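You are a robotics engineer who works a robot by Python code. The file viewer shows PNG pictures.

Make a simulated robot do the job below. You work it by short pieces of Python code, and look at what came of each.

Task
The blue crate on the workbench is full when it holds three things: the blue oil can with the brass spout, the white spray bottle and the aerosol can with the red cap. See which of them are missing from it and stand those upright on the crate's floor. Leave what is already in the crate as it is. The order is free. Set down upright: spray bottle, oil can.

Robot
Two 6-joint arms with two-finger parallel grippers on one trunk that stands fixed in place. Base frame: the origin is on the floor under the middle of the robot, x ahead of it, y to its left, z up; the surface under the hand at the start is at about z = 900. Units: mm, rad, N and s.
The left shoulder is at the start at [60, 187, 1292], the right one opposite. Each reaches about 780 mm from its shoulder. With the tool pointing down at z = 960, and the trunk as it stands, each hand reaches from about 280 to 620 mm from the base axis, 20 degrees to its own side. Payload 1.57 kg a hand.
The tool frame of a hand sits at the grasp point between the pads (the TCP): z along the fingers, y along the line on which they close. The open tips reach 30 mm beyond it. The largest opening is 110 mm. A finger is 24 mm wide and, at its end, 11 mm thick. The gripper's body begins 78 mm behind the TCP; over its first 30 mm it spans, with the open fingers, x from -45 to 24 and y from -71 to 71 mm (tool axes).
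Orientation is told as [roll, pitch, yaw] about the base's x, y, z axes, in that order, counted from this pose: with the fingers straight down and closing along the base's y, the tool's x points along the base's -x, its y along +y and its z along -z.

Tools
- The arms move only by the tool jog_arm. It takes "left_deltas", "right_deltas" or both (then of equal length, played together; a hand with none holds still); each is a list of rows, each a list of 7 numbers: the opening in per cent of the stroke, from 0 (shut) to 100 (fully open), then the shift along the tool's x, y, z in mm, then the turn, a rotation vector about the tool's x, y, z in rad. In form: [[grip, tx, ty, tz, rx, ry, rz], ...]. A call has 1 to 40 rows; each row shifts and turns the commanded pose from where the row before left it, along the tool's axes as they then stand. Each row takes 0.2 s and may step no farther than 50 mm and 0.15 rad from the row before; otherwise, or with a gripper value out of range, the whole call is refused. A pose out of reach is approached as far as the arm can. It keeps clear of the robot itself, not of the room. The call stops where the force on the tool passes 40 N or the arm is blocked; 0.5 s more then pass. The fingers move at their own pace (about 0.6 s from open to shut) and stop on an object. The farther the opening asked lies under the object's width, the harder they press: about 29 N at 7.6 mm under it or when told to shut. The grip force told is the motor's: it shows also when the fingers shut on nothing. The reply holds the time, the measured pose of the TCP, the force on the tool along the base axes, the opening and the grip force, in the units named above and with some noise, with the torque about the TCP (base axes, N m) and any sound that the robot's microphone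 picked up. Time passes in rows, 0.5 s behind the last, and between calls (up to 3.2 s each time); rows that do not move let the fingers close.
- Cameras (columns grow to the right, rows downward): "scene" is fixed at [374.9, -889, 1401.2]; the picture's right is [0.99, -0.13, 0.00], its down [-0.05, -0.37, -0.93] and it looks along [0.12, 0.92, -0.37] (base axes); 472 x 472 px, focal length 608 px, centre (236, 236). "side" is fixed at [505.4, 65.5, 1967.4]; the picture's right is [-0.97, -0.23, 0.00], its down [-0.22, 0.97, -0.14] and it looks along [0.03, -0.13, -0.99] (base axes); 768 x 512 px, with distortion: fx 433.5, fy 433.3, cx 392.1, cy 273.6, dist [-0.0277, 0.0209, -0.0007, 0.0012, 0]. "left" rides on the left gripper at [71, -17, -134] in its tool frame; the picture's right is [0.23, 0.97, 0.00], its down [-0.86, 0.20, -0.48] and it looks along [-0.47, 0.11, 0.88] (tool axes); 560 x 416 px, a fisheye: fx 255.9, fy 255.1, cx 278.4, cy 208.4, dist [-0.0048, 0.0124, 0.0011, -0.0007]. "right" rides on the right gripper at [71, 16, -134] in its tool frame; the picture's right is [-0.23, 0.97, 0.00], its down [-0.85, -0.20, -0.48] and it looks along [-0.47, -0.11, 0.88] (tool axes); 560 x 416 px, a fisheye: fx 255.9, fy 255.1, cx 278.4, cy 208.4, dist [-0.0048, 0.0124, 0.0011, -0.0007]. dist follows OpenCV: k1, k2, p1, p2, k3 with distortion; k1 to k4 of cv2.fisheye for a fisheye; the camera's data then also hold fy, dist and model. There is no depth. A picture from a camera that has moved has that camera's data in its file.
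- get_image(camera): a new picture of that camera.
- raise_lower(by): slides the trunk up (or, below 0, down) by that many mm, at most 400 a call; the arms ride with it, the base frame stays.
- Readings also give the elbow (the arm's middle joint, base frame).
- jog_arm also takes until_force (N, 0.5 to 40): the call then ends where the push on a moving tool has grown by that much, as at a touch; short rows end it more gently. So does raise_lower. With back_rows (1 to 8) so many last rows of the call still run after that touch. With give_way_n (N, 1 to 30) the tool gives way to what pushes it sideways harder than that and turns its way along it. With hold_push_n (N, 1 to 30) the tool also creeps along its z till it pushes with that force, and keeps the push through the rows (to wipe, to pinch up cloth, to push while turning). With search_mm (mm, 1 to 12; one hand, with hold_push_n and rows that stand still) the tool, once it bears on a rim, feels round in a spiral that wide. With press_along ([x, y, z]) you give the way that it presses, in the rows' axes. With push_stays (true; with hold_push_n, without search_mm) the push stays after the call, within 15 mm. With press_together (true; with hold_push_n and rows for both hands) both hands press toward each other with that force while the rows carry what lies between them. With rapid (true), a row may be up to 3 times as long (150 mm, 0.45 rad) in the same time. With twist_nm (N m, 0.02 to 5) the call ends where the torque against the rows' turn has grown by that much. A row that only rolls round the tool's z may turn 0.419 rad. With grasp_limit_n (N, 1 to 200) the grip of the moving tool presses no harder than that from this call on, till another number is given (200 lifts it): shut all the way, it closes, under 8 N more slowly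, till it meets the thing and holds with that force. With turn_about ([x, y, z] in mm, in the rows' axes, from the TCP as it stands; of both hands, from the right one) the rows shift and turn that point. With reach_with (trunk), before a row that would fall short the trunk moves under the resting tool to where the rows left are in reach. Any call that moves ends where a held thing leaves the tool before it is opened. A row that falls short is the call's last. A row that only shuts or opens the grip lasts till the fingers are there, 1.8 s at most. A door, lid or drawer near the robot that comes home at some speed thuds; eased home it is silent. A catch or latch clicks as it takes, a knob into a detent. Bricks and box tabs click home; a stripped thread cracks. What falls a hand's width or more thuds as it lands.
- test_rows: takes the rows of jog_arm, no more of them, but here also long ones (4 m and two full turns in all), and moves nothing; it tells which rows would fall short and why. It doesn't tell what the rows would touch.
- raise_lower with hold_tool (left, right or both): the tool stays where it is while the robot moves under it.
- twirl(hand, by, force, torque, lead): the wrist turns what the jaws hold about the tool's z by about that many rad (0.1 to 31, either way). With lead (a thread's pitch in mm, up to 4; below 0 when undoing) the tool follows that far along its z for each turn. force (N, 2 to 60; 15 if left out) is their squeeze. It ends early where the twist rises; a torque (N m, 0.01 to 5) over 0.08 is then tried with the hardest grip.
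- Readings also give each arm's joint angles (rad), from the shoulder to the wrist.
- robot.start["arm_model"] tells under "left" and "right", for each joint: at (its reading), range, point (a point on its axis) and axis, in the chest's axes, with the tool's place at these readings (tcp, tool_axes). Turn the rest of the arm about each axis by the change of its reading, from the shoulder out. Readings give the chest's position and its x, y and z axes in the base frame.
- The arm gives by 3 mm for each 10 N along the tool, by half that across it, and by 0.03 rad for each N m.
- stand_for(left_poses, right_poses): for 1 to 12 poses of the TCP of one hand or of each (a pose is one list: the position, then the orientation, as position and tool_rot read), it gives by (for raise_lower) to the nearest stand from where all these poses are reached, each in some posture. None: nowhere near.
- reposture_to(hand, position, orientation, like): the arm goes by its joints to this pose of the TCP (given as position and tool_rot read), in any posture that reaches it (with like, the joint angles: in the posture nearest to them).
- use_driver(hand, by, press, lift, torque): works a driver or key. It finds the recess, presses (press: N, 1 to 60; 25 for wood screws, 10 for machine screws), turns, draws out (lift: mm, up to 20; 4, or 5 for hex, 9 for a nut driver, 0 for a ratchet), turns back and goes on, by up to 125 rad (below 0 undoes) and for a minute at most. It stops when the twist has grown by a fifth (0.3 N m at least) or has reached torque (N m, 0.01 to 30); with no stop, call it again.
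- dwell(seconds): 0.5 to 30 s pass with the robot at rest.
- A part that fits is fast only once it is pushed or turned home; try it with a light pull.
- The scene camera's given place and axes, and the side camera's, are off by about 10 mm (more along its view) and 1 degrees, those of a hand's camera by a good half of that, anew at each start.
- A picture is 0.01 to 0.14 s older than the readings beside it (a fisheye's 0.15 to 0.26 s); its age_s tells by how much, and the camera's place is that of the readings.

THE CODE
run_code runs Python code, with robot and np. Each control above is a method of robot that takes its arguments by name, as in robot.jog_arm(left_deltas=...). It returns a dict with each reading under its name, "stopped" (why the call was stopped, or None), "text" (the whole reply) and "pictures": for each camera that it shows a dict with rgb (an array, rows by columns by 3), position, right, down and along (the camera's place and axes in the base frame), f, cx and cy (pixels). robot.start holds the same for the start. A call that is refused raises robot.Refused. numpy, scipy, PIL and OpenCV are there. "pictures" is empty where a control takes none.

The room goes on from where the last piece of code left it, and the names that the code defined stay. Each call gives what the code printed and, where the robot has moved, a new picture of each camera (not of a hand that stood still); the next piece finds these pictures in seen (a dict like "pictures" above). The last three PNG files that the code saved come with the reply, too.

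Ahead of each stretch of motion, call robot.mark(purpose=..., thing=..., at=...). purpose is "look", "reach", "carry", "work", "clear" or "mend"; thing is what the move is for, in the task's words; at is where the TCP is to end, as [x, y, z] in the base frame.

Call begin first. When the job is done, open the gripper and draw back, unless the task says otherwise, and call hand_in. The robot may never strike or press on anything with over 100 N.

Request:
begin()

```text
The code runs in /workdir/runs/start0.
clock: 0.0
left_position: [462.7, 117.2, 1251.7]
left_tool_rot: [0.0, -0.002, -0.001]
left_contact_force: [0.6, 0.6, 0.1]
left_ft_torque: [0.01, 0.01, 0.02]
left_gripper_width: 109.9
left_grip_force: 0.1
left_joint angles: [-0.173, 0.457, 0.0, 1.398, -0.002, 1.285, 0.173]
left_elbow: [213.6, 162.0, 1532.8]
right_position: [429.9, -301.0, 1219.9]
right_tool_rot: [-0.001, 0.003, 0.0]
right_contact_force: [0.3, 0.2, 0.1]
right_ft_torque: [0.0, 0.0, 0.04]
right_gripper_width: 109.9
right_grip_force: 0.1
right_joint angles: [0.297, 0.41, 0.0, 1.609, 0.0, 1.122, -0.297]
right_elbow: [197.5, -228.3, 1542.1]
trunk travel left (down, up): [-820.0, 170.0]
chest position: [2.3, -0.6, 1292.2]
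chest axes: [[1.0, 0.0, -0.0014], [0.0, 1.0, 0.0005], [0.0014, -0.0005, 1.0]]
at 0 s; pictures: scene, right, left, side
```

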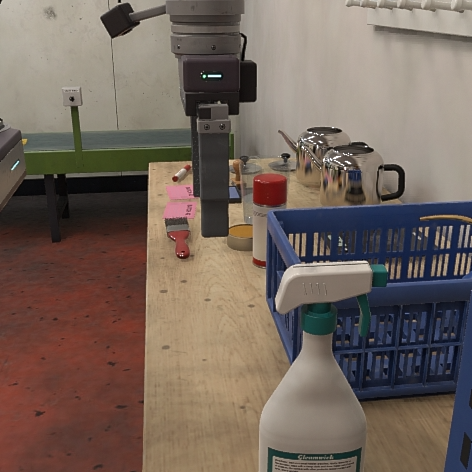

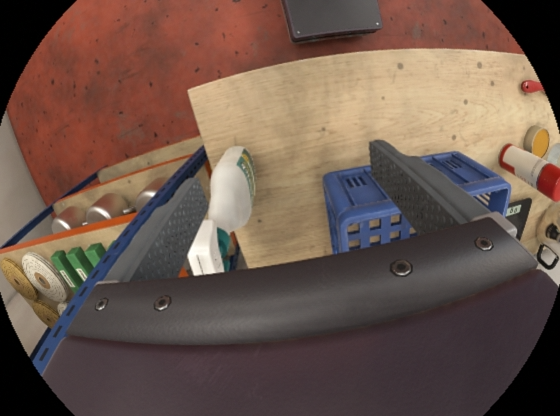

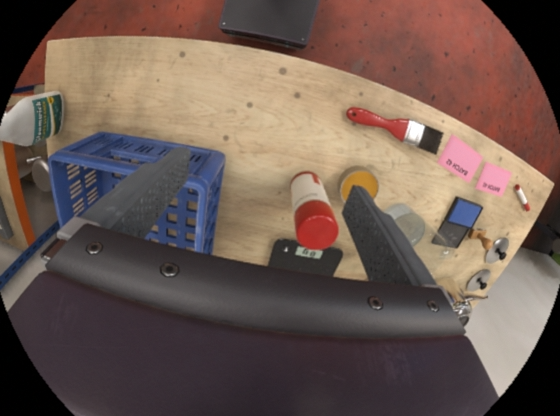

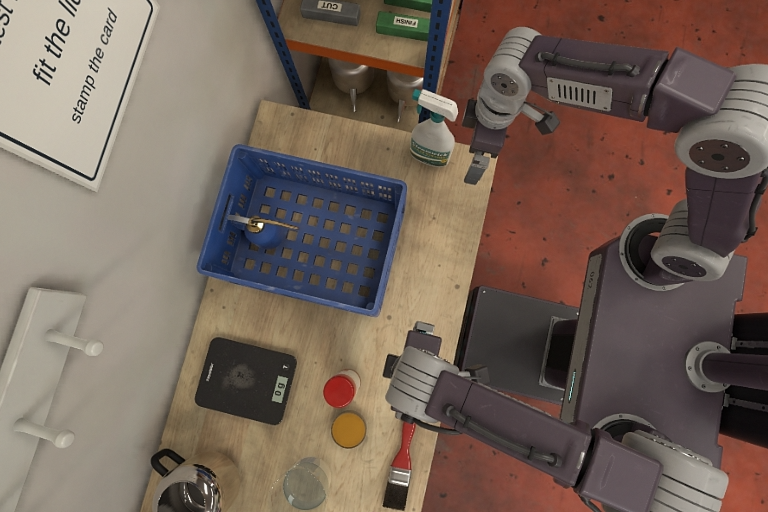

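```python
import cv2, numpy as np
from PIL import Image
S=robot.start
print(S.keys())
for k,p in S['pictures'].items():
    print(k,{a:(b if a!='rgb' else b.shape) for a,b in p.items()})
print(S['arm_model'])
def crop(p,box,scale,name):
    im=Image.fromarray(p['rgb'] if isinstance(p,dict) else p).crop(box)
    im=im.resize((int(im.width*scale),int(im.height*scale)),Image.BICUBIC); im.save(name)
P0=S['pictures']
crop(P0['side'],(180,70,500,340),3.5,'a.png')
crop(P0['scene'],(200,140,472,472),3.2,'b.png')
crop(P0['left'],(0,0,560,416),2.2,'c.png')
```

```text
dict_keys(['stopped', 'text', 'clock', 'left_position', 'left_tool_rot', 'left_contact_force', 'left_ft_torque', 'left_gripper_width', 'left_grip_force', 'left_joint angles', 'left_elbow', 'right_position', 'right_tool_rot', 'right_contact_force', 'right_ft_torque', 'right_gripper_width', 'right_grip_force', 'right_joint angles', 'right_elbow', 'trunk travel left (down, up)', 'chest position', 'chest axes', 'pictures', 'arm_model'])
scene {'position': array([ 374.9, -889. , 1401.2]), 'right': array([ 0.991 , -0.1335,  0.    ]), 'down': array([-0.0494, -0.3663, -0.9292]), 'along': array([ 0.1241,  0.9209, -0.3696]), 'f': 607.6, 'cx': 236.0, 'cy': 236.0, 'age_s': 0.048, 'rgb': (472, 472, 3)}
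right {'position': array([ 359.4, -282.9, 1351.4]), 'right': array([0.2266, 0.974 , 0.0018]), 'down': array([ 0.8555, -0.1998,  0.4776]), 'along': array([ 0.4655, -0.1067, -0.8786]), 'f': 255.9, 'cx': 278.4, 'cy': 208.4, 'fy': 255.1, 'dist': array([-0.0048,  0.0124,  0.0011, -0.0007]), 'model': 'fisheye', 'age_s': 0.195, 'rgb': (416, 560, 3)}
left {'position': array([ 391. ,  101.1, 1384.1]), 'right': array([-0.2277,  0.9737,  0.0041]), 'down': array([0.8554, 0.1981, 0.4786]), 'along': array([ 0.4652,  0.1125, -0.878 ]), 'f': 255.9, 'cx': 278.4, 'cy': 208.4, 'fy': 255.1, 'dist': array([-0.0048,  0.0124,  0.0011, -0.0007]), 'model': 'fisheye', 'age_s': 0.207, 'rgb': (416, 560, 3)}
side {'position': array([ 505.4,   65.5, 1967.4]), 'right': array([-0.9744, -0.225 ,  0.    ]), 'down': array([-0.2228,  0.9651, -0.1376]), 'along': array([ 0.031 , -0.1341, -0.9905]), 'f': 433.5, 'cx': 392.1, 'cy': 273.6, 'fy': 433.3, 'dist': array([-0.0277,  0.0209, -0.0007,  0.0012,  0.    ]), 'model': 'radial', 'age_s': 0.023, 'rgb': (512, 768, 3)}
{'left': {'at': [-0.17209, 0.45728, 0.0, 1.39801, -0.00157, 1.28526, 0.17314], 'range': [[-2.25147, 2.25147], [-0.31416, 2.70526], [0.0, 0.0], [0.03491, 2.56563], [-2.86234, 2.86234], [-0.95993, 2.00713], [-3.00197, 3.00197]], 'point': [[58.3, 188.0, -99.7], [58.2, 188.0, 0.3], [95.3, 181.6, 77.3], [211.6, 161.4, 242.1], [296.9, 146.6, 251.7], [458.6, 118.5, 204.0], [458.7, 118.6, 134.0]], 'axis': [[-0.0014, 0.0005, 1.0], [0.1712, 0.9852, -0.0003], [0.0, 0.0, 0.0], [0.1712, 0.9852, -0.0003], [-0.946, 0.1644, 0.2793], [0.1716, 0.9852, 0.0013], [-0.0026, -0.0009, 1.0]], 'slides': [False, False, False, False, False, False, False], 'tcp': [459.2, 118.7, -39.0], 'tool_axes': [[-1.0, -0.0006, -0.0026], [-0.0006, 1.0, 0.0009], [0.0026, 0.0009, -1.0]]}, 'right':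 {'at': [0.29618, 0.41015, 0.0, 1.60867, 0.0, 1.12225, -0.29636], 'range': [[-2.25147, 2.25147], [-0.31416, 2.70526], [0.0, 0.0], [0.03491, 2.56563], [-2.86234, 2.86234], [-0.95993, 2.00713], [-3.00197, 3.00197]], 'point': [[58.3, -186.8, -99.5], [58.2, -186.7, 0.5], [90.7, -196.7, 79.2], [196.0, -228.8, 249.4], [279.2, -254.2, 244.8], [426.6, -299.2, 171.0], [426.8, -299.2, 101.0]], 'axis': [[0.0014, -0.0005, -1.0], [0.2919, 0.9564, -0.0001], [0.0, 0.0, 0.0], [0.2919, 0.9564, -0.0001], [0.8626, -0.2633, -0.4319], [0.2919, 0.9564, 0.0], [0.0018, -0.0006, -1.0]], 'slides': [False, False, False, False, False, False, False], 'tcp': [427.1, -299.3, -72.0], 'tool_axes': [[-1.0, -0.0001, -0.0018], [-0.0001, 1.0, -0.0006], [0.0018, -0.0006, -1.0]]}}
at 0 s; pictures: a.png, b.png, c.png
```

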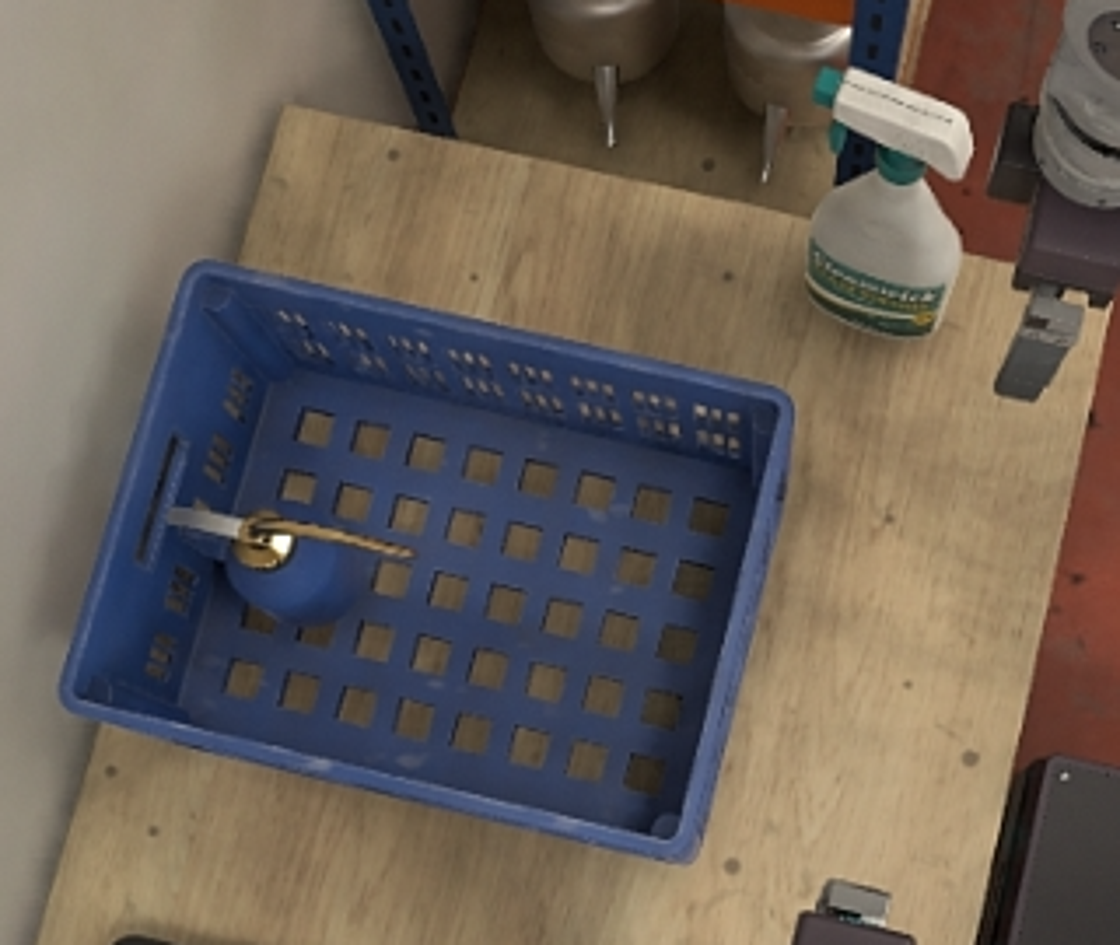

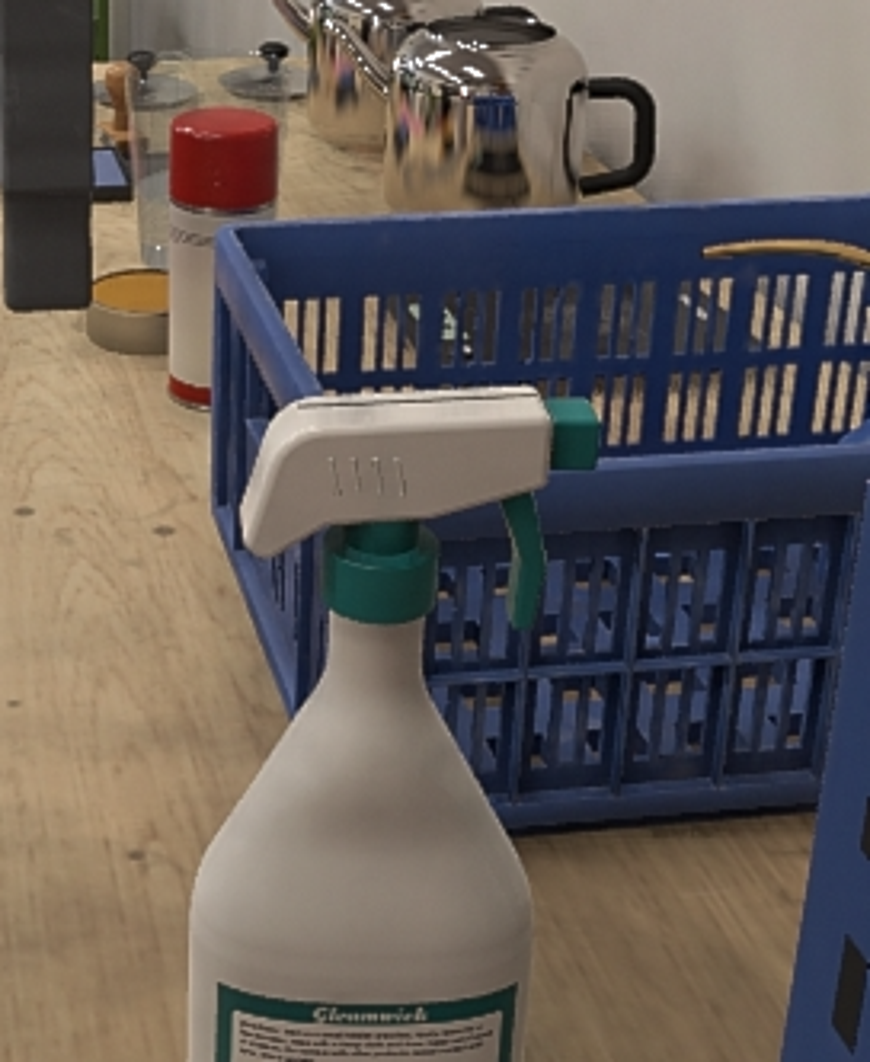

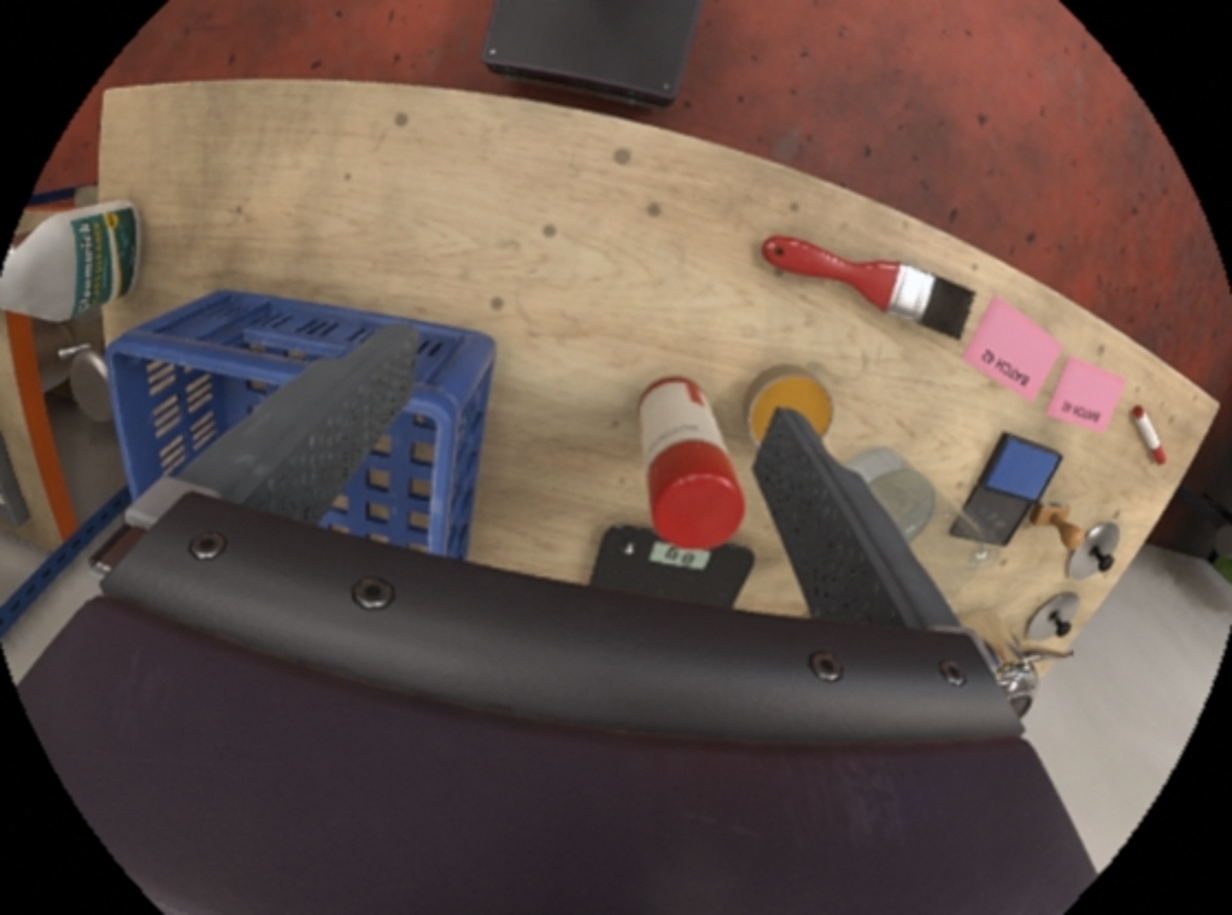

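```python
from scipy.spatial.transform import Rotation as Rot
from scipy.optimize import least_squares
def KD(p):
    K=np.array([[p['f'],0,p['cx']],[0,p.get('fy',p['f']),p['cy']],[0,0,1.]])
    return K,np.array(p.get('dist',np.zeros(5)),float)
def camR(p):
    R=np.array([p['right'],p['down'],p['along']],float).T
    u,s,vt=np.linalg.svd(R); return u@vt
def ray(p,u,v):
    K,D=KD(p); pt=np.array([[[u,v]]],float)
    n=cv2.fisheye.undistortPoints(pt,K,D) if p.get('model')=='fisheye' else cv2.undistortPoints(pt,K,D)
    d=camR(p)@np.array([n[0,0,0],n[0,0,1],1]); return np.array(p['position'],float),d/np.linalg.norm(d)
def proj(p,X):
    X=np.atleast_2d(np.array(X,float)); c=(X-p['position'])@camR(p); K,D=KD(p)
    if p.get('model')=='fisheye':
        r=np.hypot(c[:,0],c[:,1]); th=np.arctan2(r,c[:,2]); td=th*(1+D[0]*th**2+D[1]*th**4+D[2]*th**6+D[3]*th**8)
        return np.stack([K[0,0]*td*c[:,0]/r+K[0,2],K[1,1]*td*c[:,1]/r+K[1,2]],1)
    return cv2.projectPoints(c,np.zeros(3),np.zeros(3),K,D)[0][:,0]
def onz(p,u,v,z):
    o,d=ray(p,u,v); return o+d*(z-o[2])/d[2]
def tri(obs):
    A=np.zeros((3,3));b=np.zeros(3);rs=[]
    for p,u,v in obs:
        o,d=ray(p,u,v);M=np.eye(3)-np.outer(d,d);A+=M;b+=M@o;rs.append((o,M))
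    X=np.linalg.solve(A,b); return X.round(1),[round(float(np.linalg.norm(M@(X-o))),1) for o,M in rs]
np.set_printoptions(suppress=True,precision=3)
crop(P0['right'],(140,20,560,300),3,'a.png')
crop(P0['side'],(280,240,520,512),4,'b.png')
crop(P0['scene'],(130,140,330,472),3.5,'c.png')
```

```text
at 0 s; pictures: a.png, b.png, c.png
```

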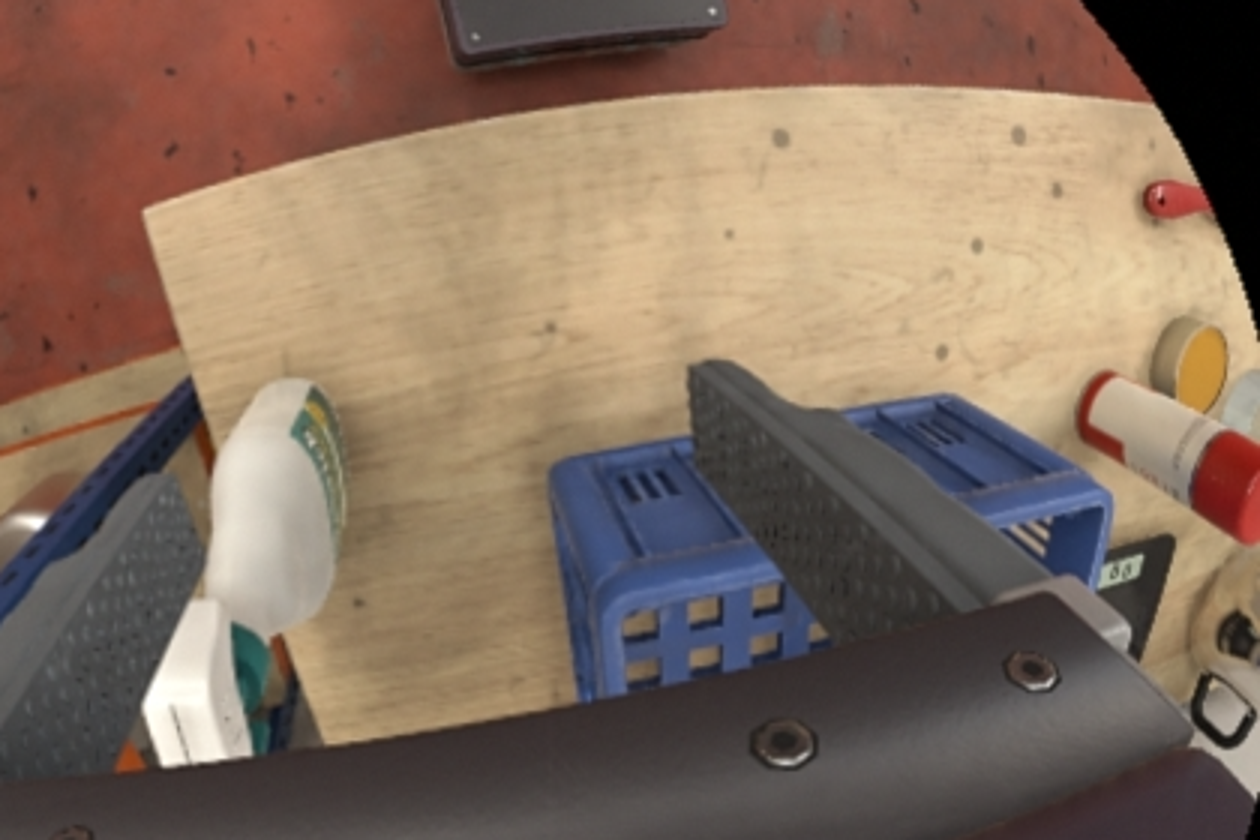

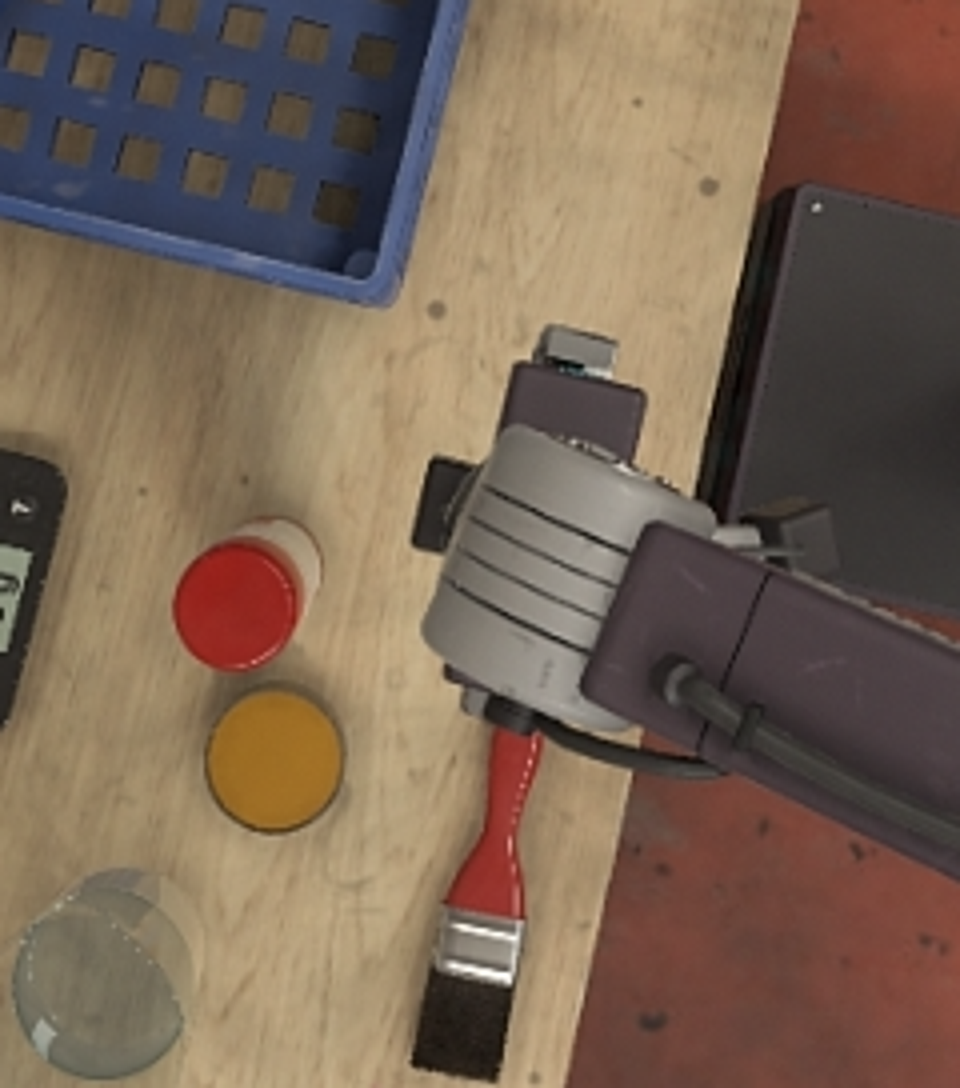

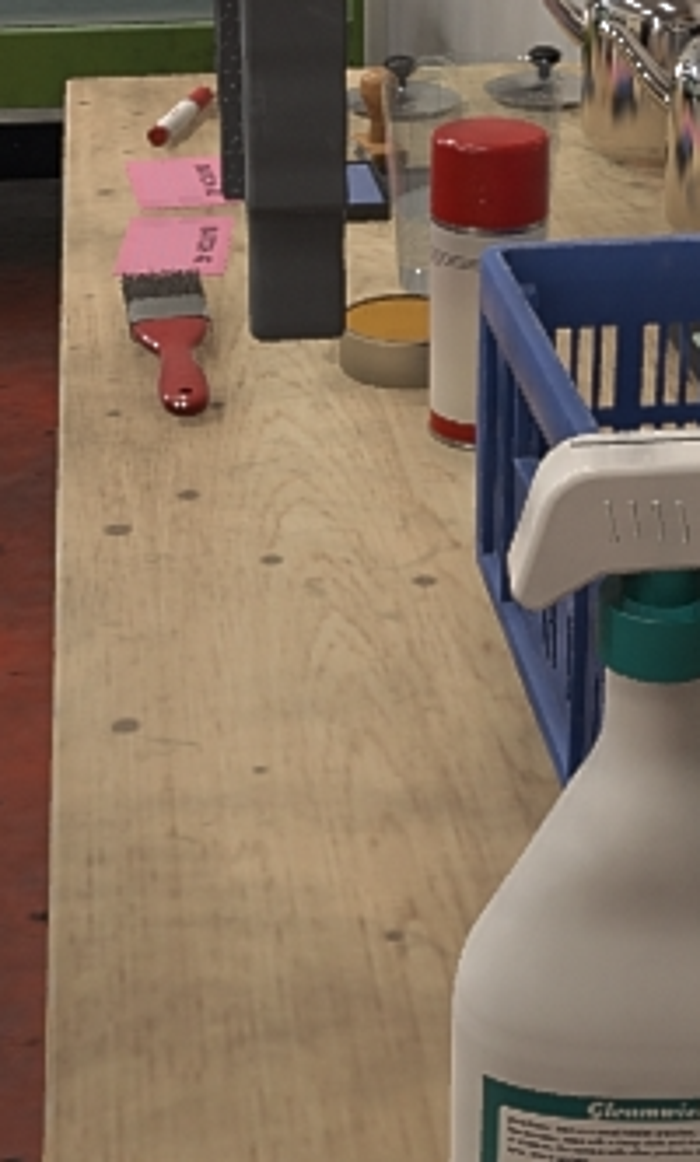

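```python
def uc(x,y,x0,y0,s): return ((x+.5)/s-.5+x0,(y+.5)/s-.5+y0)
r_=lambda x,y:('right',)+uc(x,y,140,20,3)
l_=lambda x,y:('left',)+uc(x,y,0,0,2.2)
sa=lambda x,y:('side',)+uc(x,y,180,70,3.5)
sb=lambda x,y:('side',)+uc(x,y,280,240,4)
sc=lambda x,y:('scene',)+uc(x,y,130,140,3.5)
sd=lambda x,y:('scene',)+uc(x,y,200,140,3.2)
knots={'K1':[r_(781,138),l_(401,120),sb(709,186),sc(125,725)],
'K2':[r_(729,234),l_(347,177),sb(637,102),sc(260,770)],
'K3':[r_(550,328),l_(240,210),sa(889,519),sc(394,936)],
'K4':[r_(941,352),l_(497,303),sb(436,310),sc(424,581)],
'K5':[r_(977,245),l_(549,231),sc(271,560)],
'K6':[r_(1018,134),l_(622,156),sc(118,530)],
'K7':[r_(1057,190),l_(654,209),sc(188,495)],
'K8':[r_(358,602),sa(728,276)],
'K9':[l_(794,206),sc(113,413)],
'C1':[r_(143,210),l_(104,90)],
'C2':[l_(1219,404),sc(66,79)]}
for k,o in knots.items(): print(k,tri([(P0[c],u,v) for c,u,v in o]))
def adj(p,d):
    q=dict(p); R=Rot.from_rotvec(d[3:]).as_matrix()@camR(p)
    q['position']=np.array(p['position'])+d[:3]; q['right'],q['down'],q['along']=R.T; return q
cams=['scene','side','left','right']
names=list(knots)
def res(x):
    C={c:adj(P0[c],x[6*i:6*i+6]) for i,c in enumerate(cams)}
    z=x[24]; r=[]
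    for j,k in enumerate(names):
        X=[x[25+2*j],x[26+2*j],z]
        for c,u,v in knots[k]: r+=list((proj(C[c],X)[0]-[u,v])/0.5)
    for i,c in enumerate(cams):
        s=(8,0.012) if i<2 else (4,0.007)
        r+=list(x[6*i:6*i+3]/s[0])+list(x[6*i+3:6*i+6]/s[1])
    r.append((z-900)/5)
    return np.array(r)
x0=np.r_[np.zeros(24),900,np.concatenate([tri([(P0[c],u,v) for c,u,v in knots[k]])[0][:2] for k in names])]
sol=least_squares(res,x0,x_scale='jac'); print(sol.cost, sol.x[:24].reshape(4,6), sol.x[24], sol.x[25:].reshape(-1,2))
C0={c:adj(P0[c],sol.x[6*i:6*i+6]) for i,c in enumerate(cams)}
T=lambda *o:tri([(C0[c],u,v) for c,u,v in o])
print('can top',T(sb(233,610),sc(490,134),l_(698,510)))
print('crate rim near-left',T(sa(685,852),sd(226,234),l_(447,402),r_(1100,492)))
print('crate rim near-right',T(sa(787,395),l_(115,350),r_(606,590)))
print('nozzle',T(sa(826,80),sd(574,403)))
print('collar',T(sa(900,165),sd(382,570)))
print('spout tip',T(sa(414,554),sd(704,252)))
```

```text
K1 (array([370.9, -78.9, 909.3]), [15.9, 4.1, 7.2, 9.5])
K2 (array([ 425.5, -120.6,  907.6]), [15.6, 5.2, 6.4, 9.1])
K3 (array([ 464.9, -236.4,  903.6]), [13.9, 6.1, 5.2, 7.9])
K4 (array([518.2,  32.4, 908.9]), [15.4, 4.5, 6.1, 9.7])
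K5 (array([445.1,  66.9, 909.3]), [14.1, 5.7, 11.2])
K6 (array([370. , 110.6, 910.2]), [14.3, 5.1, 11.6])
K7 (array([408. , 146.3, 910.5]), [14.2, 5.2, 11.5])
K8 (array([ 621.1, -389.3,  899.6]), [6.6, 6.6])
K9 (array([373.7, 257.3, 901.9]), [3.1, 3.1])
C1 (array([ 334.3, -430.7,  927.4]), [3.7, 3.7])
C2 (array([ 347.5, 1048.8,  896.2]), [2.5, 2.5])
10.92518222633822 [[-6.452 10.161 -3.154  0.004  0.003 -0.001]
 [-2.907  4.871  9.081  0.     0.003 -0.002]
 [-1.093  3.721  0.31   0.002 -0.001 -0.   ]
 [ 3.432 -7.479 -5.606 -0.012 -0.004  0.001]] 905.9594097294301 [[ 368.062  -78.933]
 [ 422.721 -121.363]
 [ 461.763 -237.465]
 [ 515.961   32.987]
 [ 444.224   65.765]
 [ 369.115  110.263]
 [ 407.162  146.392]
 [ 616.88  -392.848]
 [ 370.171  261.156]
 [ 334.885 -449.414]
 [ 345.071 1039.36 ]]
can top (array([ 579.1,  208.8, 1078.8]), [1.2, 0.9, 1.8])
crate rim near-left (array([ 544.9,   35.2, 1069.4]), [2.2, 3.7, 3.6, 3.0])
crate rim near-right (array([ 546.5, -251.8, 1067. ]), [2.6, 4.1, 4.3])
nozzle (array([ 560.9, -404. , 1173.5]), [0.5, 0.5])
collar (array([ 510.4, -392.9, 1118.2]), [1.5, 1.5])
spout tip (array([ 739.5,  -98.2, 1099.7]), [1.0, 1.0])
at 0 s; pictures: none, as the robot has not moved
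```

```python
R0=np.diag([-1.,1,-1])
def toolR(rpy): return Rot.from_euler('xyz',rpy).as_matrix()@R0
def overlay(p,pts,box,scale,name,lines=()):
    im=Image.fromarray(p['rgb']).crop(box); im=im.resize((int(im.width*scale),int(im.height*scale)),Image.BICUBIC); a=np.array(im)
    f=lambda X:((proj(p,X)-[box[0],box[1]]+.5)*scale-.5)
    if len(pts):
        for q in f(pts): cv2.circle(a,(int(round(q[0])),int(round(q[1]))),3,(0,255,0),-1)
    for L in lines:
        cv2.polylines(a,[np.round(f(L)).astype(np.int32)],False,(255,255,0),1)
    Image.fromarray(a).save(name)
def tips(h,S):
    R=toolR(S[h+'_tool_rot']);p=np.array(S[h+'_position']);w=S[h+'_gripper_width']/2
    return np.array([p+R@np.array([x,s*y,30]) for s in(-1,1) for y in (w,w+11) for x in(-12,12)])
tp=np.r_[tips('right',S),tips('left',S)]
overlay(C0['scene'],tp,(150,80,300,260),6,'a.png')
overlay(C0['right'],tp[:8],(140,100,460,280),4,'b.png')
overlay(C0['side'],tp,(390,70,570,200),7,'c.png')
```

```text
at 0 s; pictures: a.png, b.png, c.png
```

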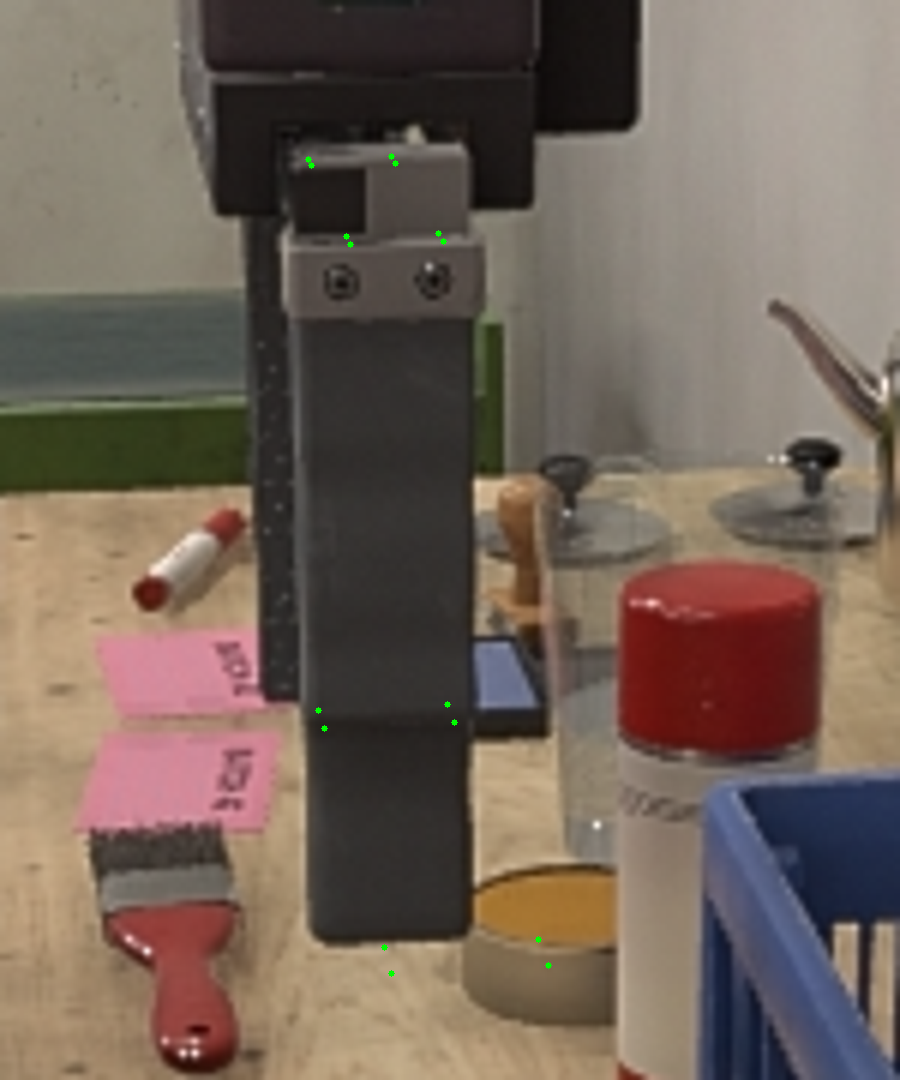

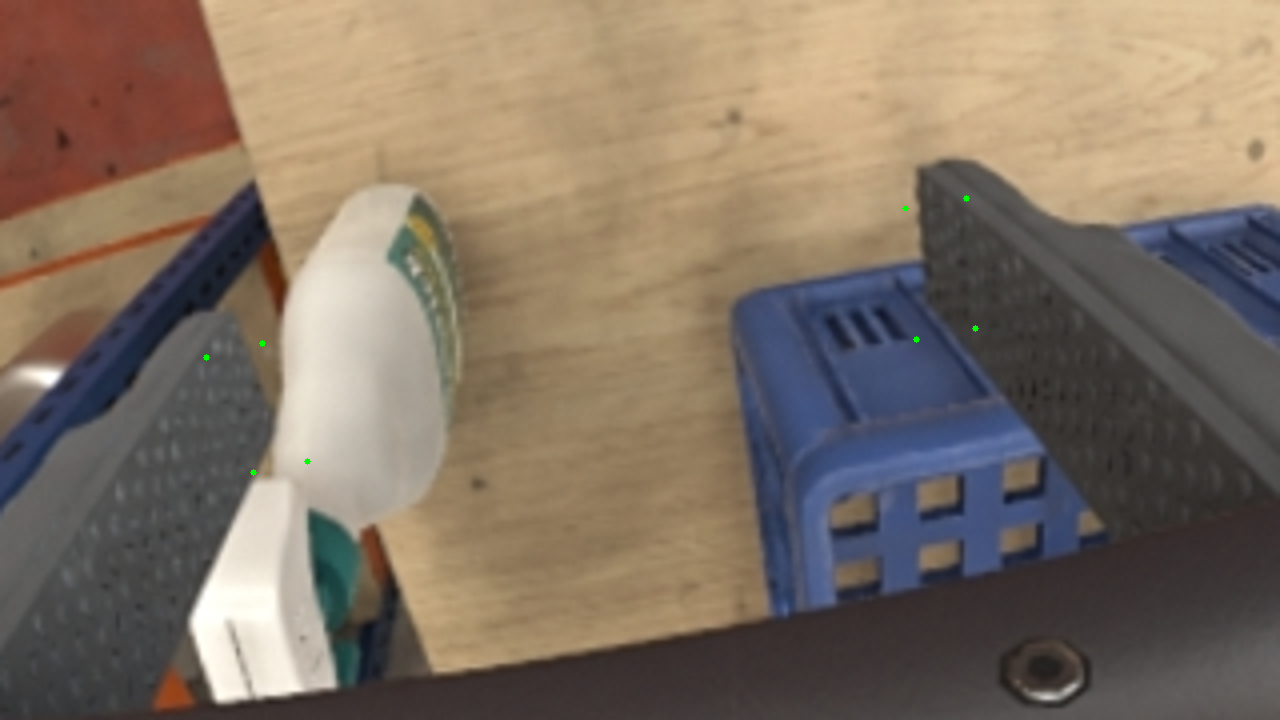

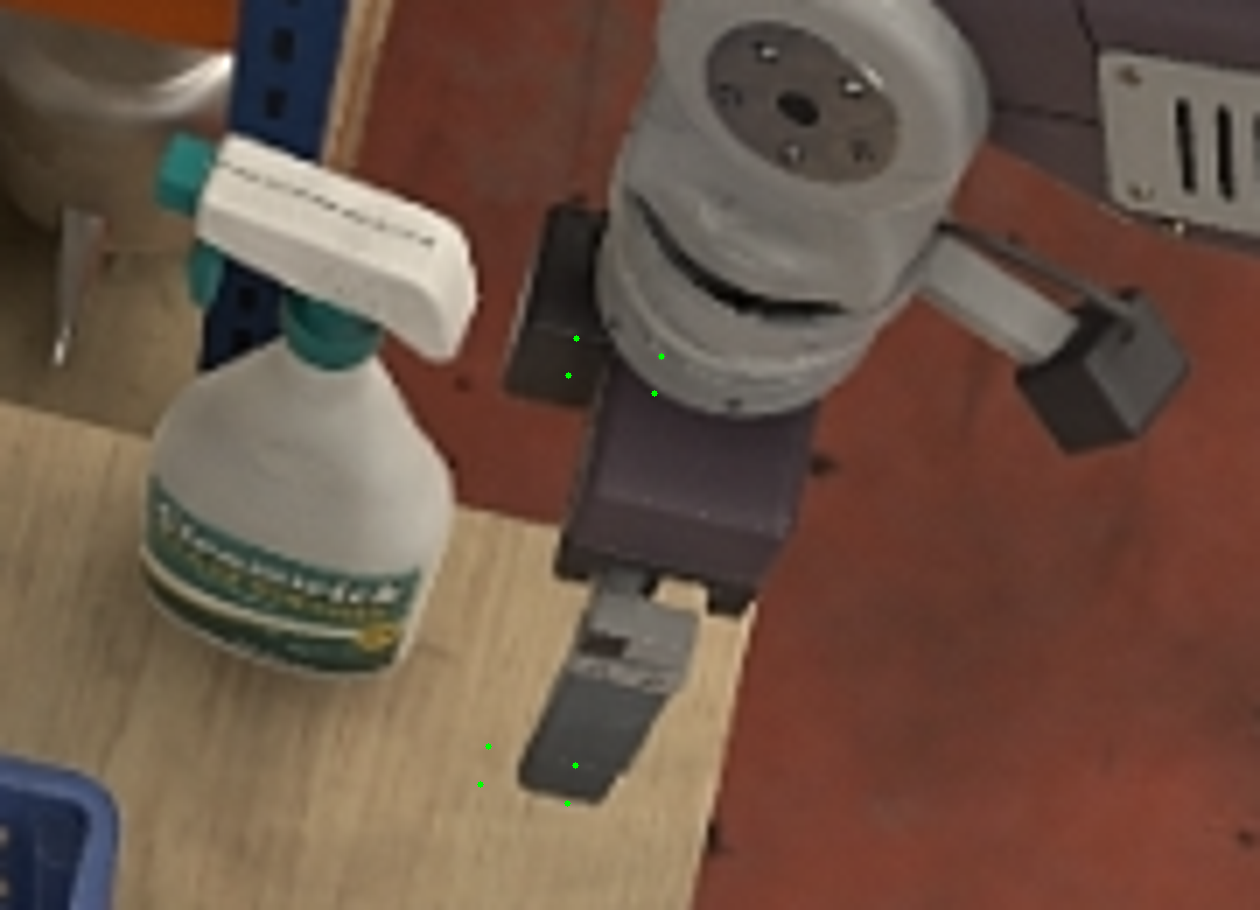

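```python
overlay(C0['left'],tp[8:],(140,100,460,320),4,'a.png')
overlay(P0['right'],tp[:8],(140,100,460,320),4,'b.png')
overlay(C0['side'],tp,(370,300,500,440),7,'c.png')
```

```text
at 0 s; pictures: a.png, b.png, c.png
```

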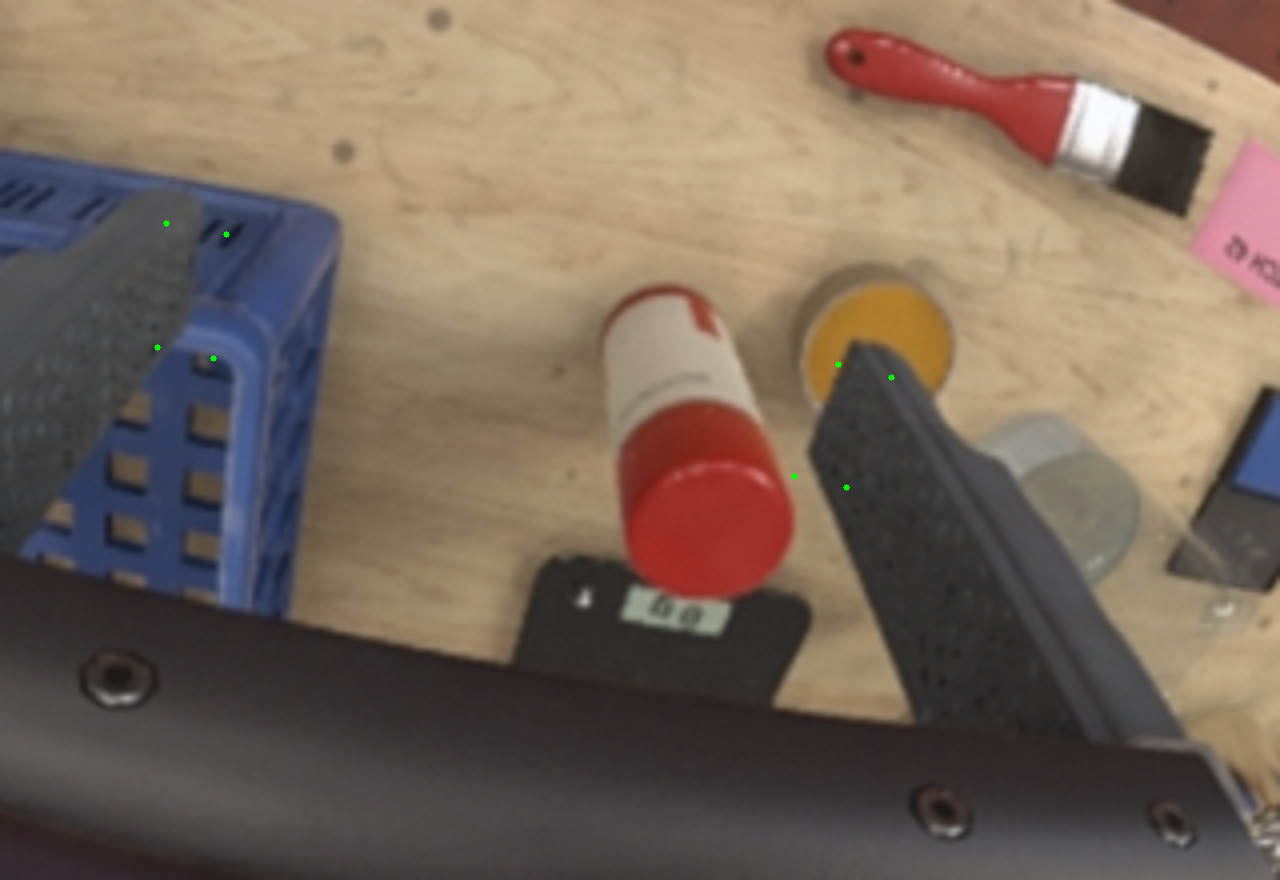

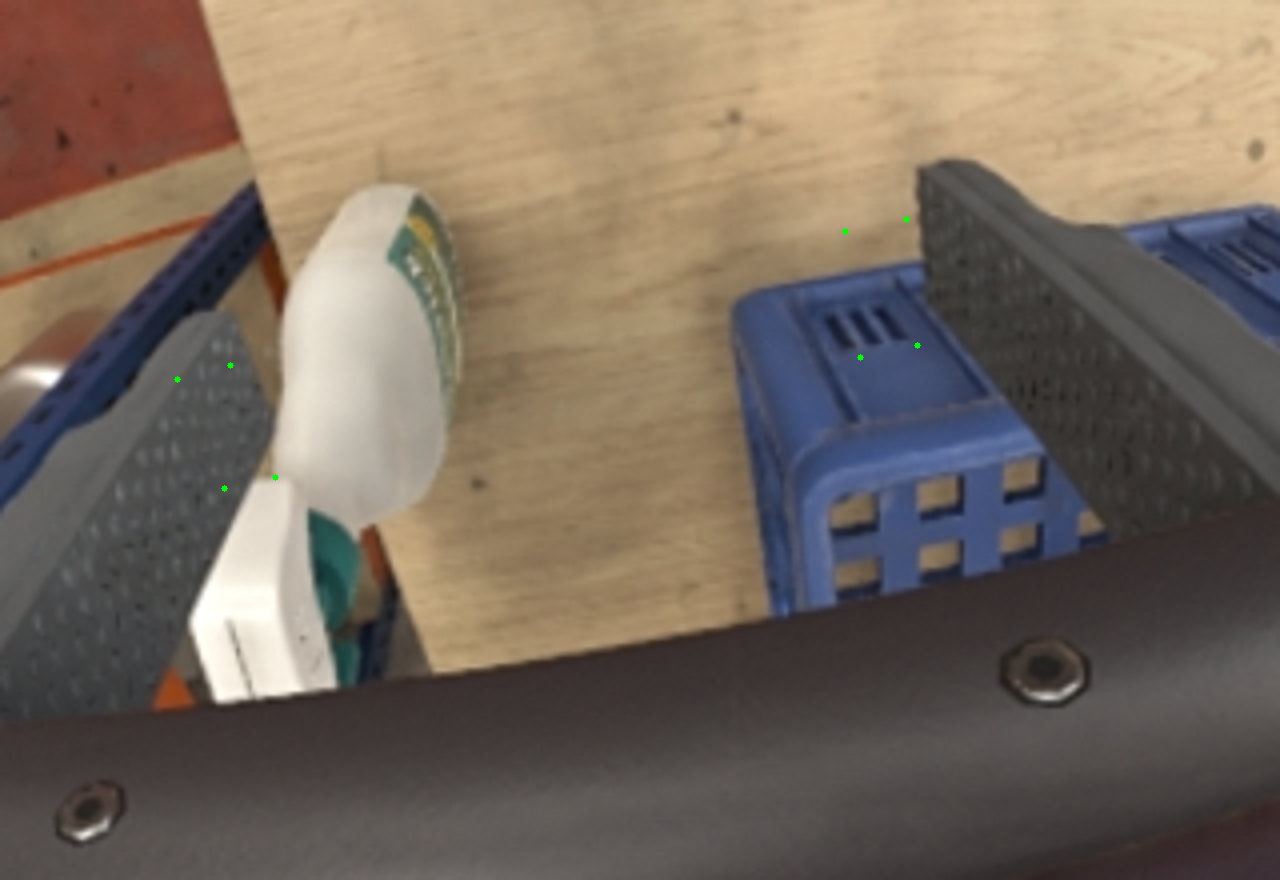

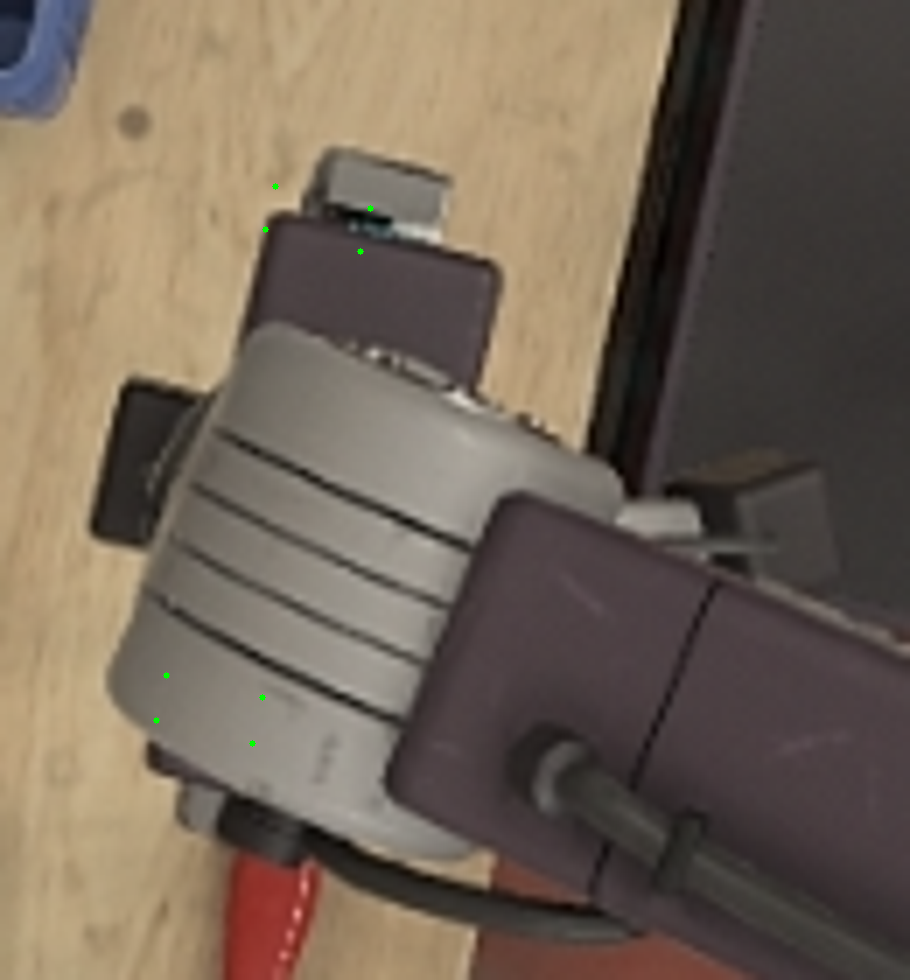

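```python
L4=lambda x,y:('left',)+uc(x,y,140,100,4)
R4=lambda x,y:('right',)+uc(x,y,140,100,4)
S6=lambda x,y:('scene',)+uc(x,y,150,80,6)
D7=lambda x,y:('side',)+uc(x,y,390,70,7)
# g: tipz, inner y, half width, outer y, screwA xyz, screwB xyz
tipobs=[('left',lambda g:[g[2],g[1],g[0]],L4(854,341)),('left',lambda g:[-g[2],g[1],g[0]],L4(808,454)),
('left',lambda g:[g[2],-g[1],g[0]],L4(203,197)),('left',lambda g:[-g[2],-g[1],g[0]],L4(187,322)),
('right',lambda g:[g[2],g[1],g[0]],R4(917,168)),('right',lambda g:[-g[2],g[1],g[0]],R4(926,297)),
('right',lambda g:[g[2],-g[1],g[0]],R4(230,312)),('right',lambda g:[-g[2],-g[1],g[0]],R4(275,424)),
('right',lambda g:[g[2],-g[3],g[0]],S6(311,943)),('right',lambda g:[-g[2],-g[3],g[0]],S6(471,936)),
('right',lambda g:[g[2],g[1],g[0]],S6(262,701)),
('right',lambda g:[-g[2],g[3],g[0]],D7(514,788)),('right',lambda g:[g[2],g[3],g[0]],D7(600,807)),
('left',lambda g:[g[4],-g[5],g[6]],L4(118,678)),('left',lambda g:[g[4],g[5],g[6]],L4(941,812)),
('right',lambda g:[g[4],-g[5],g[6]],R4(90,812)),('right',lambda g:[g[4],g[5],g[6]],R4(1044,672)),
('left',lambda g:[g[7],-g[8],g[9]],l_(208,545)),('left',lambda g:[g[7],g[8],g[9]],L4(1171,822)),
('right',lambda g:[g[7],-g[8],g[9]],('right',101,303.5)),('right',lambda g:[g[7],g[8],g[9]],r_(1031,670))]
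free={'can':[sb(233,610),sc(490,134),l_(698,510)],'noz':[sa(826,80),sd(574,403)],'spout':[sa(414,554),sd(704,252)]}
g0=np.array([30,55,12,64,20,22,-85,20,42,-85.]); gs=np.array([1.5,2,.5,2,10,10,10,10,10,10])
nk=len(names)
def res2(x,show=False):
    C={c:adj(P0[c],x[6*i:6*i+6]) for i,c in enumerate(cams)}
    z=x[24]; r=[]
    for j,k in enumerate(names):
        X=[x[25+2*j],x[26+2*j],z]
        for c,u,v in knots[k]:
            e=proj(C[c],X)[0]-[u,v]; r+=list(e/(0.5 if k[0]=='K' else 1))
            if show: print(k,c,e)
    g=x[25+2*nk:35+2*nk]
    for h,f,(c,u,v) in tipobs:
        X=np.array(S[h+'_position'])+toolR(S[h+'_tool_rot'])@np.array(f(g))
        e=proj(C[c],X)[0]-[u,v]; r+=list(e/0.9)
        if show: print('tip',c,e)
    F=x[35+2*nk:].reshape(-1,3)
    for X,o in zip(F,free.values()):
        for c,u,v in o: r+=list((proj(C[c],X)[0]-[u,v])/1.0)
    r+=list((g-g0)/gs)
    for i,c in enumerate(cams):
        s=(10,0.015) if i<2 else (6,0.009)
        r+=list(x[6*i:6*i+3]/s[0])+list(x[6*i+3:6*i+6]/s[1])
    r.append((z-900)/5)
    return np.array(r)
x1=np.r_[sol.x,g0,np.concatenate([T(*o)[0] for o in free.values()])]
sol2=least_squares(res2,x1,x_scale='jac'); x=sol2.x
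res2(x,True)
print(sol2.cost); print(x[:24].reshape(4,6)); print(x[24]); print(x[25:25+2*nk].reshape(-1,2)); print(x[25+2*nk:35+2*nk]); print(x[35+2*nk:].reshape(-1,3))
C0={c:adj(P0[c],x[6*i:6*i+6]) for i,c in enumerate(cams)}
print('crate rim near-left',T(sa(685,852),sd(226,234),l_(447,402),r_(1100,492)))
print('crate rim near-right',T(sa(787,395),l_(115,350),r_(606,590)))
print('collar',T(sa(900,165),sd(382,570)))
```

```text
K1 right [-0.247  0.124]
K1 left [ 0.105 -0.094]
K1 side [-0.131  0.39 ]
K1 scene [0.008 0.236]
K2 right [-0.24   0.122]
K2 left [ 0.214 -0.148]
K2 side [0.015 0.118]
K2 scene [ 0.079 -0.002]
K3 right [ 0.142 -0.023]
K3 left [-0.398  0.008]
K3 side [-0.149 -0.023]
K3 scene [-0.107 -0.1  ]
K4 right [ 0.032 -0.084]
K4 left [-0.132  0.098]
K4 side [0.143 0.054]
K4 scene [ 0.063 -0.138]
K5 right [-0.157  0.072]
K5 left [ 0.095 -0.145]
K5 scene [ 0.083 -0.105]
K6 right [0.02  0.199]
K6 left [-0.058  0.016]
K6 scene [-0.207 -0.075]
K7 right [-0.094 -0.19 ]
K7 left [-0.038  0.2  ]
K7 scene [-0.038 -0.096]
K8 right [ 0.224 -0.074]
K8 side [ 0.062 -0.303]
K9 left [0.041 0.018]
K9 scene [0.002 0.116]
C1 right [0.049 0.041]
C1 left [-0.079 -0.078]
C2 left [ 0.147 -0.194]
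C2 scene [ 0.217 -0.003]
tip left [-0.142  0.05 ]
tip left [ 0.364 -0.263]
tip left [-0.038  0.261]
tip left [0.819 0.231]
tip right [ 0.072 -0.608]
tip right [0.635 0.267]
tip right [ 0.145 -0.818]
tip right [0.23  0.855]
tip scene [0.647 0.107]
tip scene [-0.467 -0.001]
tip scene [0.265 0.049]
tip side [ 0.108 -0.18 ]
tip side [-0.124 -0.185]
tip left [-0.177  0.154]
tip left [-0.235 -0.215]
tip right [-0.187  0.018]
tip right [-0.097 -0.   ]
tip left [-0.071  0.038]
tip left [ 0.09  -0.195]
tip right [ 0.021 -0.026]
tip right [-0.07   0.139]
15.965521145152945
[[ 9.34  11.264 -9.533  0.006  0.005  0.005]
 [-0.254  2.966 12.347  0.004 -0.002  0.005]
 [ 4.67   5.206 -2.033  0.003 -0.006  0.005]
 [10.681 -7.817 -7.928 -0.011 -0.01   0.007]]
901.9044328440494
[[ 377.111  -78.109]
 [ 432.15  -120.409]
 [ 471.961 -236.723]
 [ 524.77    35.188]
 [ 452.638   67.651]
 [ 377.08   111.852]
 [ 415.008  148.374]
 [ 629.253 -392.377]
 [ 377.242  263.3  ]
 [ 345.637 -450.119]
 [ 347.17  1045.556]]
[ 29.76   57.176  11.65   64.697  21.786  26.883 -88.055  22.251  48.486
 -88.375]
[[ 586.733  212.25  1074.148]
 [ 571.761 -405.506 1169.632]
 [ 749.49   -96.114 1094.944]]
crate rim near-left (array([ 553.4,   37.4, 1065.7]), [2.4, 3.4, 3.5, 2.5])
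crate rim near-right (array([ 556.6, -251.1, 1063.9]), [3.1, 4.1, 4.5])
collar (array([ 521.2, -394.1, 1114.6]), [1.5, 1.5])
at 0 s; pictures: none, as the robot has not moved
```

```python
crop(P0['scene'],(250,240,410,400),6,'a.png')
crop(P0['side'],(395,0,485,175),6,'b.png')
def rect(p,z,xr,yr,res,name,grid=50):
    # image: up = +x, left = +y
    xs=np.arange(xr[1],xr[0],-res); ys=np.arange(yr[1],yr[0],-res)
    X,Y=np.meshgrid(xs,ys,indexing='ij'); uv=proj(p,np.stack([X.ravel(),Y.ravel(),np.full(X.size,z)],1)).reshape(*X.shape,2).astype(np.float32)
    a=cv2.remap(p['rgb'],uv[...,0],uv[...,1],cv2.INTER_CUBIC).copy()
    for gx in range(int(np.ceil(xr[0]/grid)*grid),int(xr[1]),grid):
        i=int((xr[1]-gx)/res); cv2.putText(a,str(gx),(2,i),0,0.45,(0,255,0),1)
        for gy in range(int(np.ceil(yr[0]/grid)*grid),int(yr[1]),grid):
            j=int((yr[1]-gy)/res); cv2.drawMarker(a,(j,i),(0,255,0),0,7,1); cv2.putText(a,str(gy),(j-10,12),0,0.45,(0,255,0),1)
    Image.fromarray(a).save(name)
rect(C0['side'],907,(500,1050),(-350,100),0.5,'c.png')
```

```text
at 0 s; pictures: a.png, b.png, c.png
```

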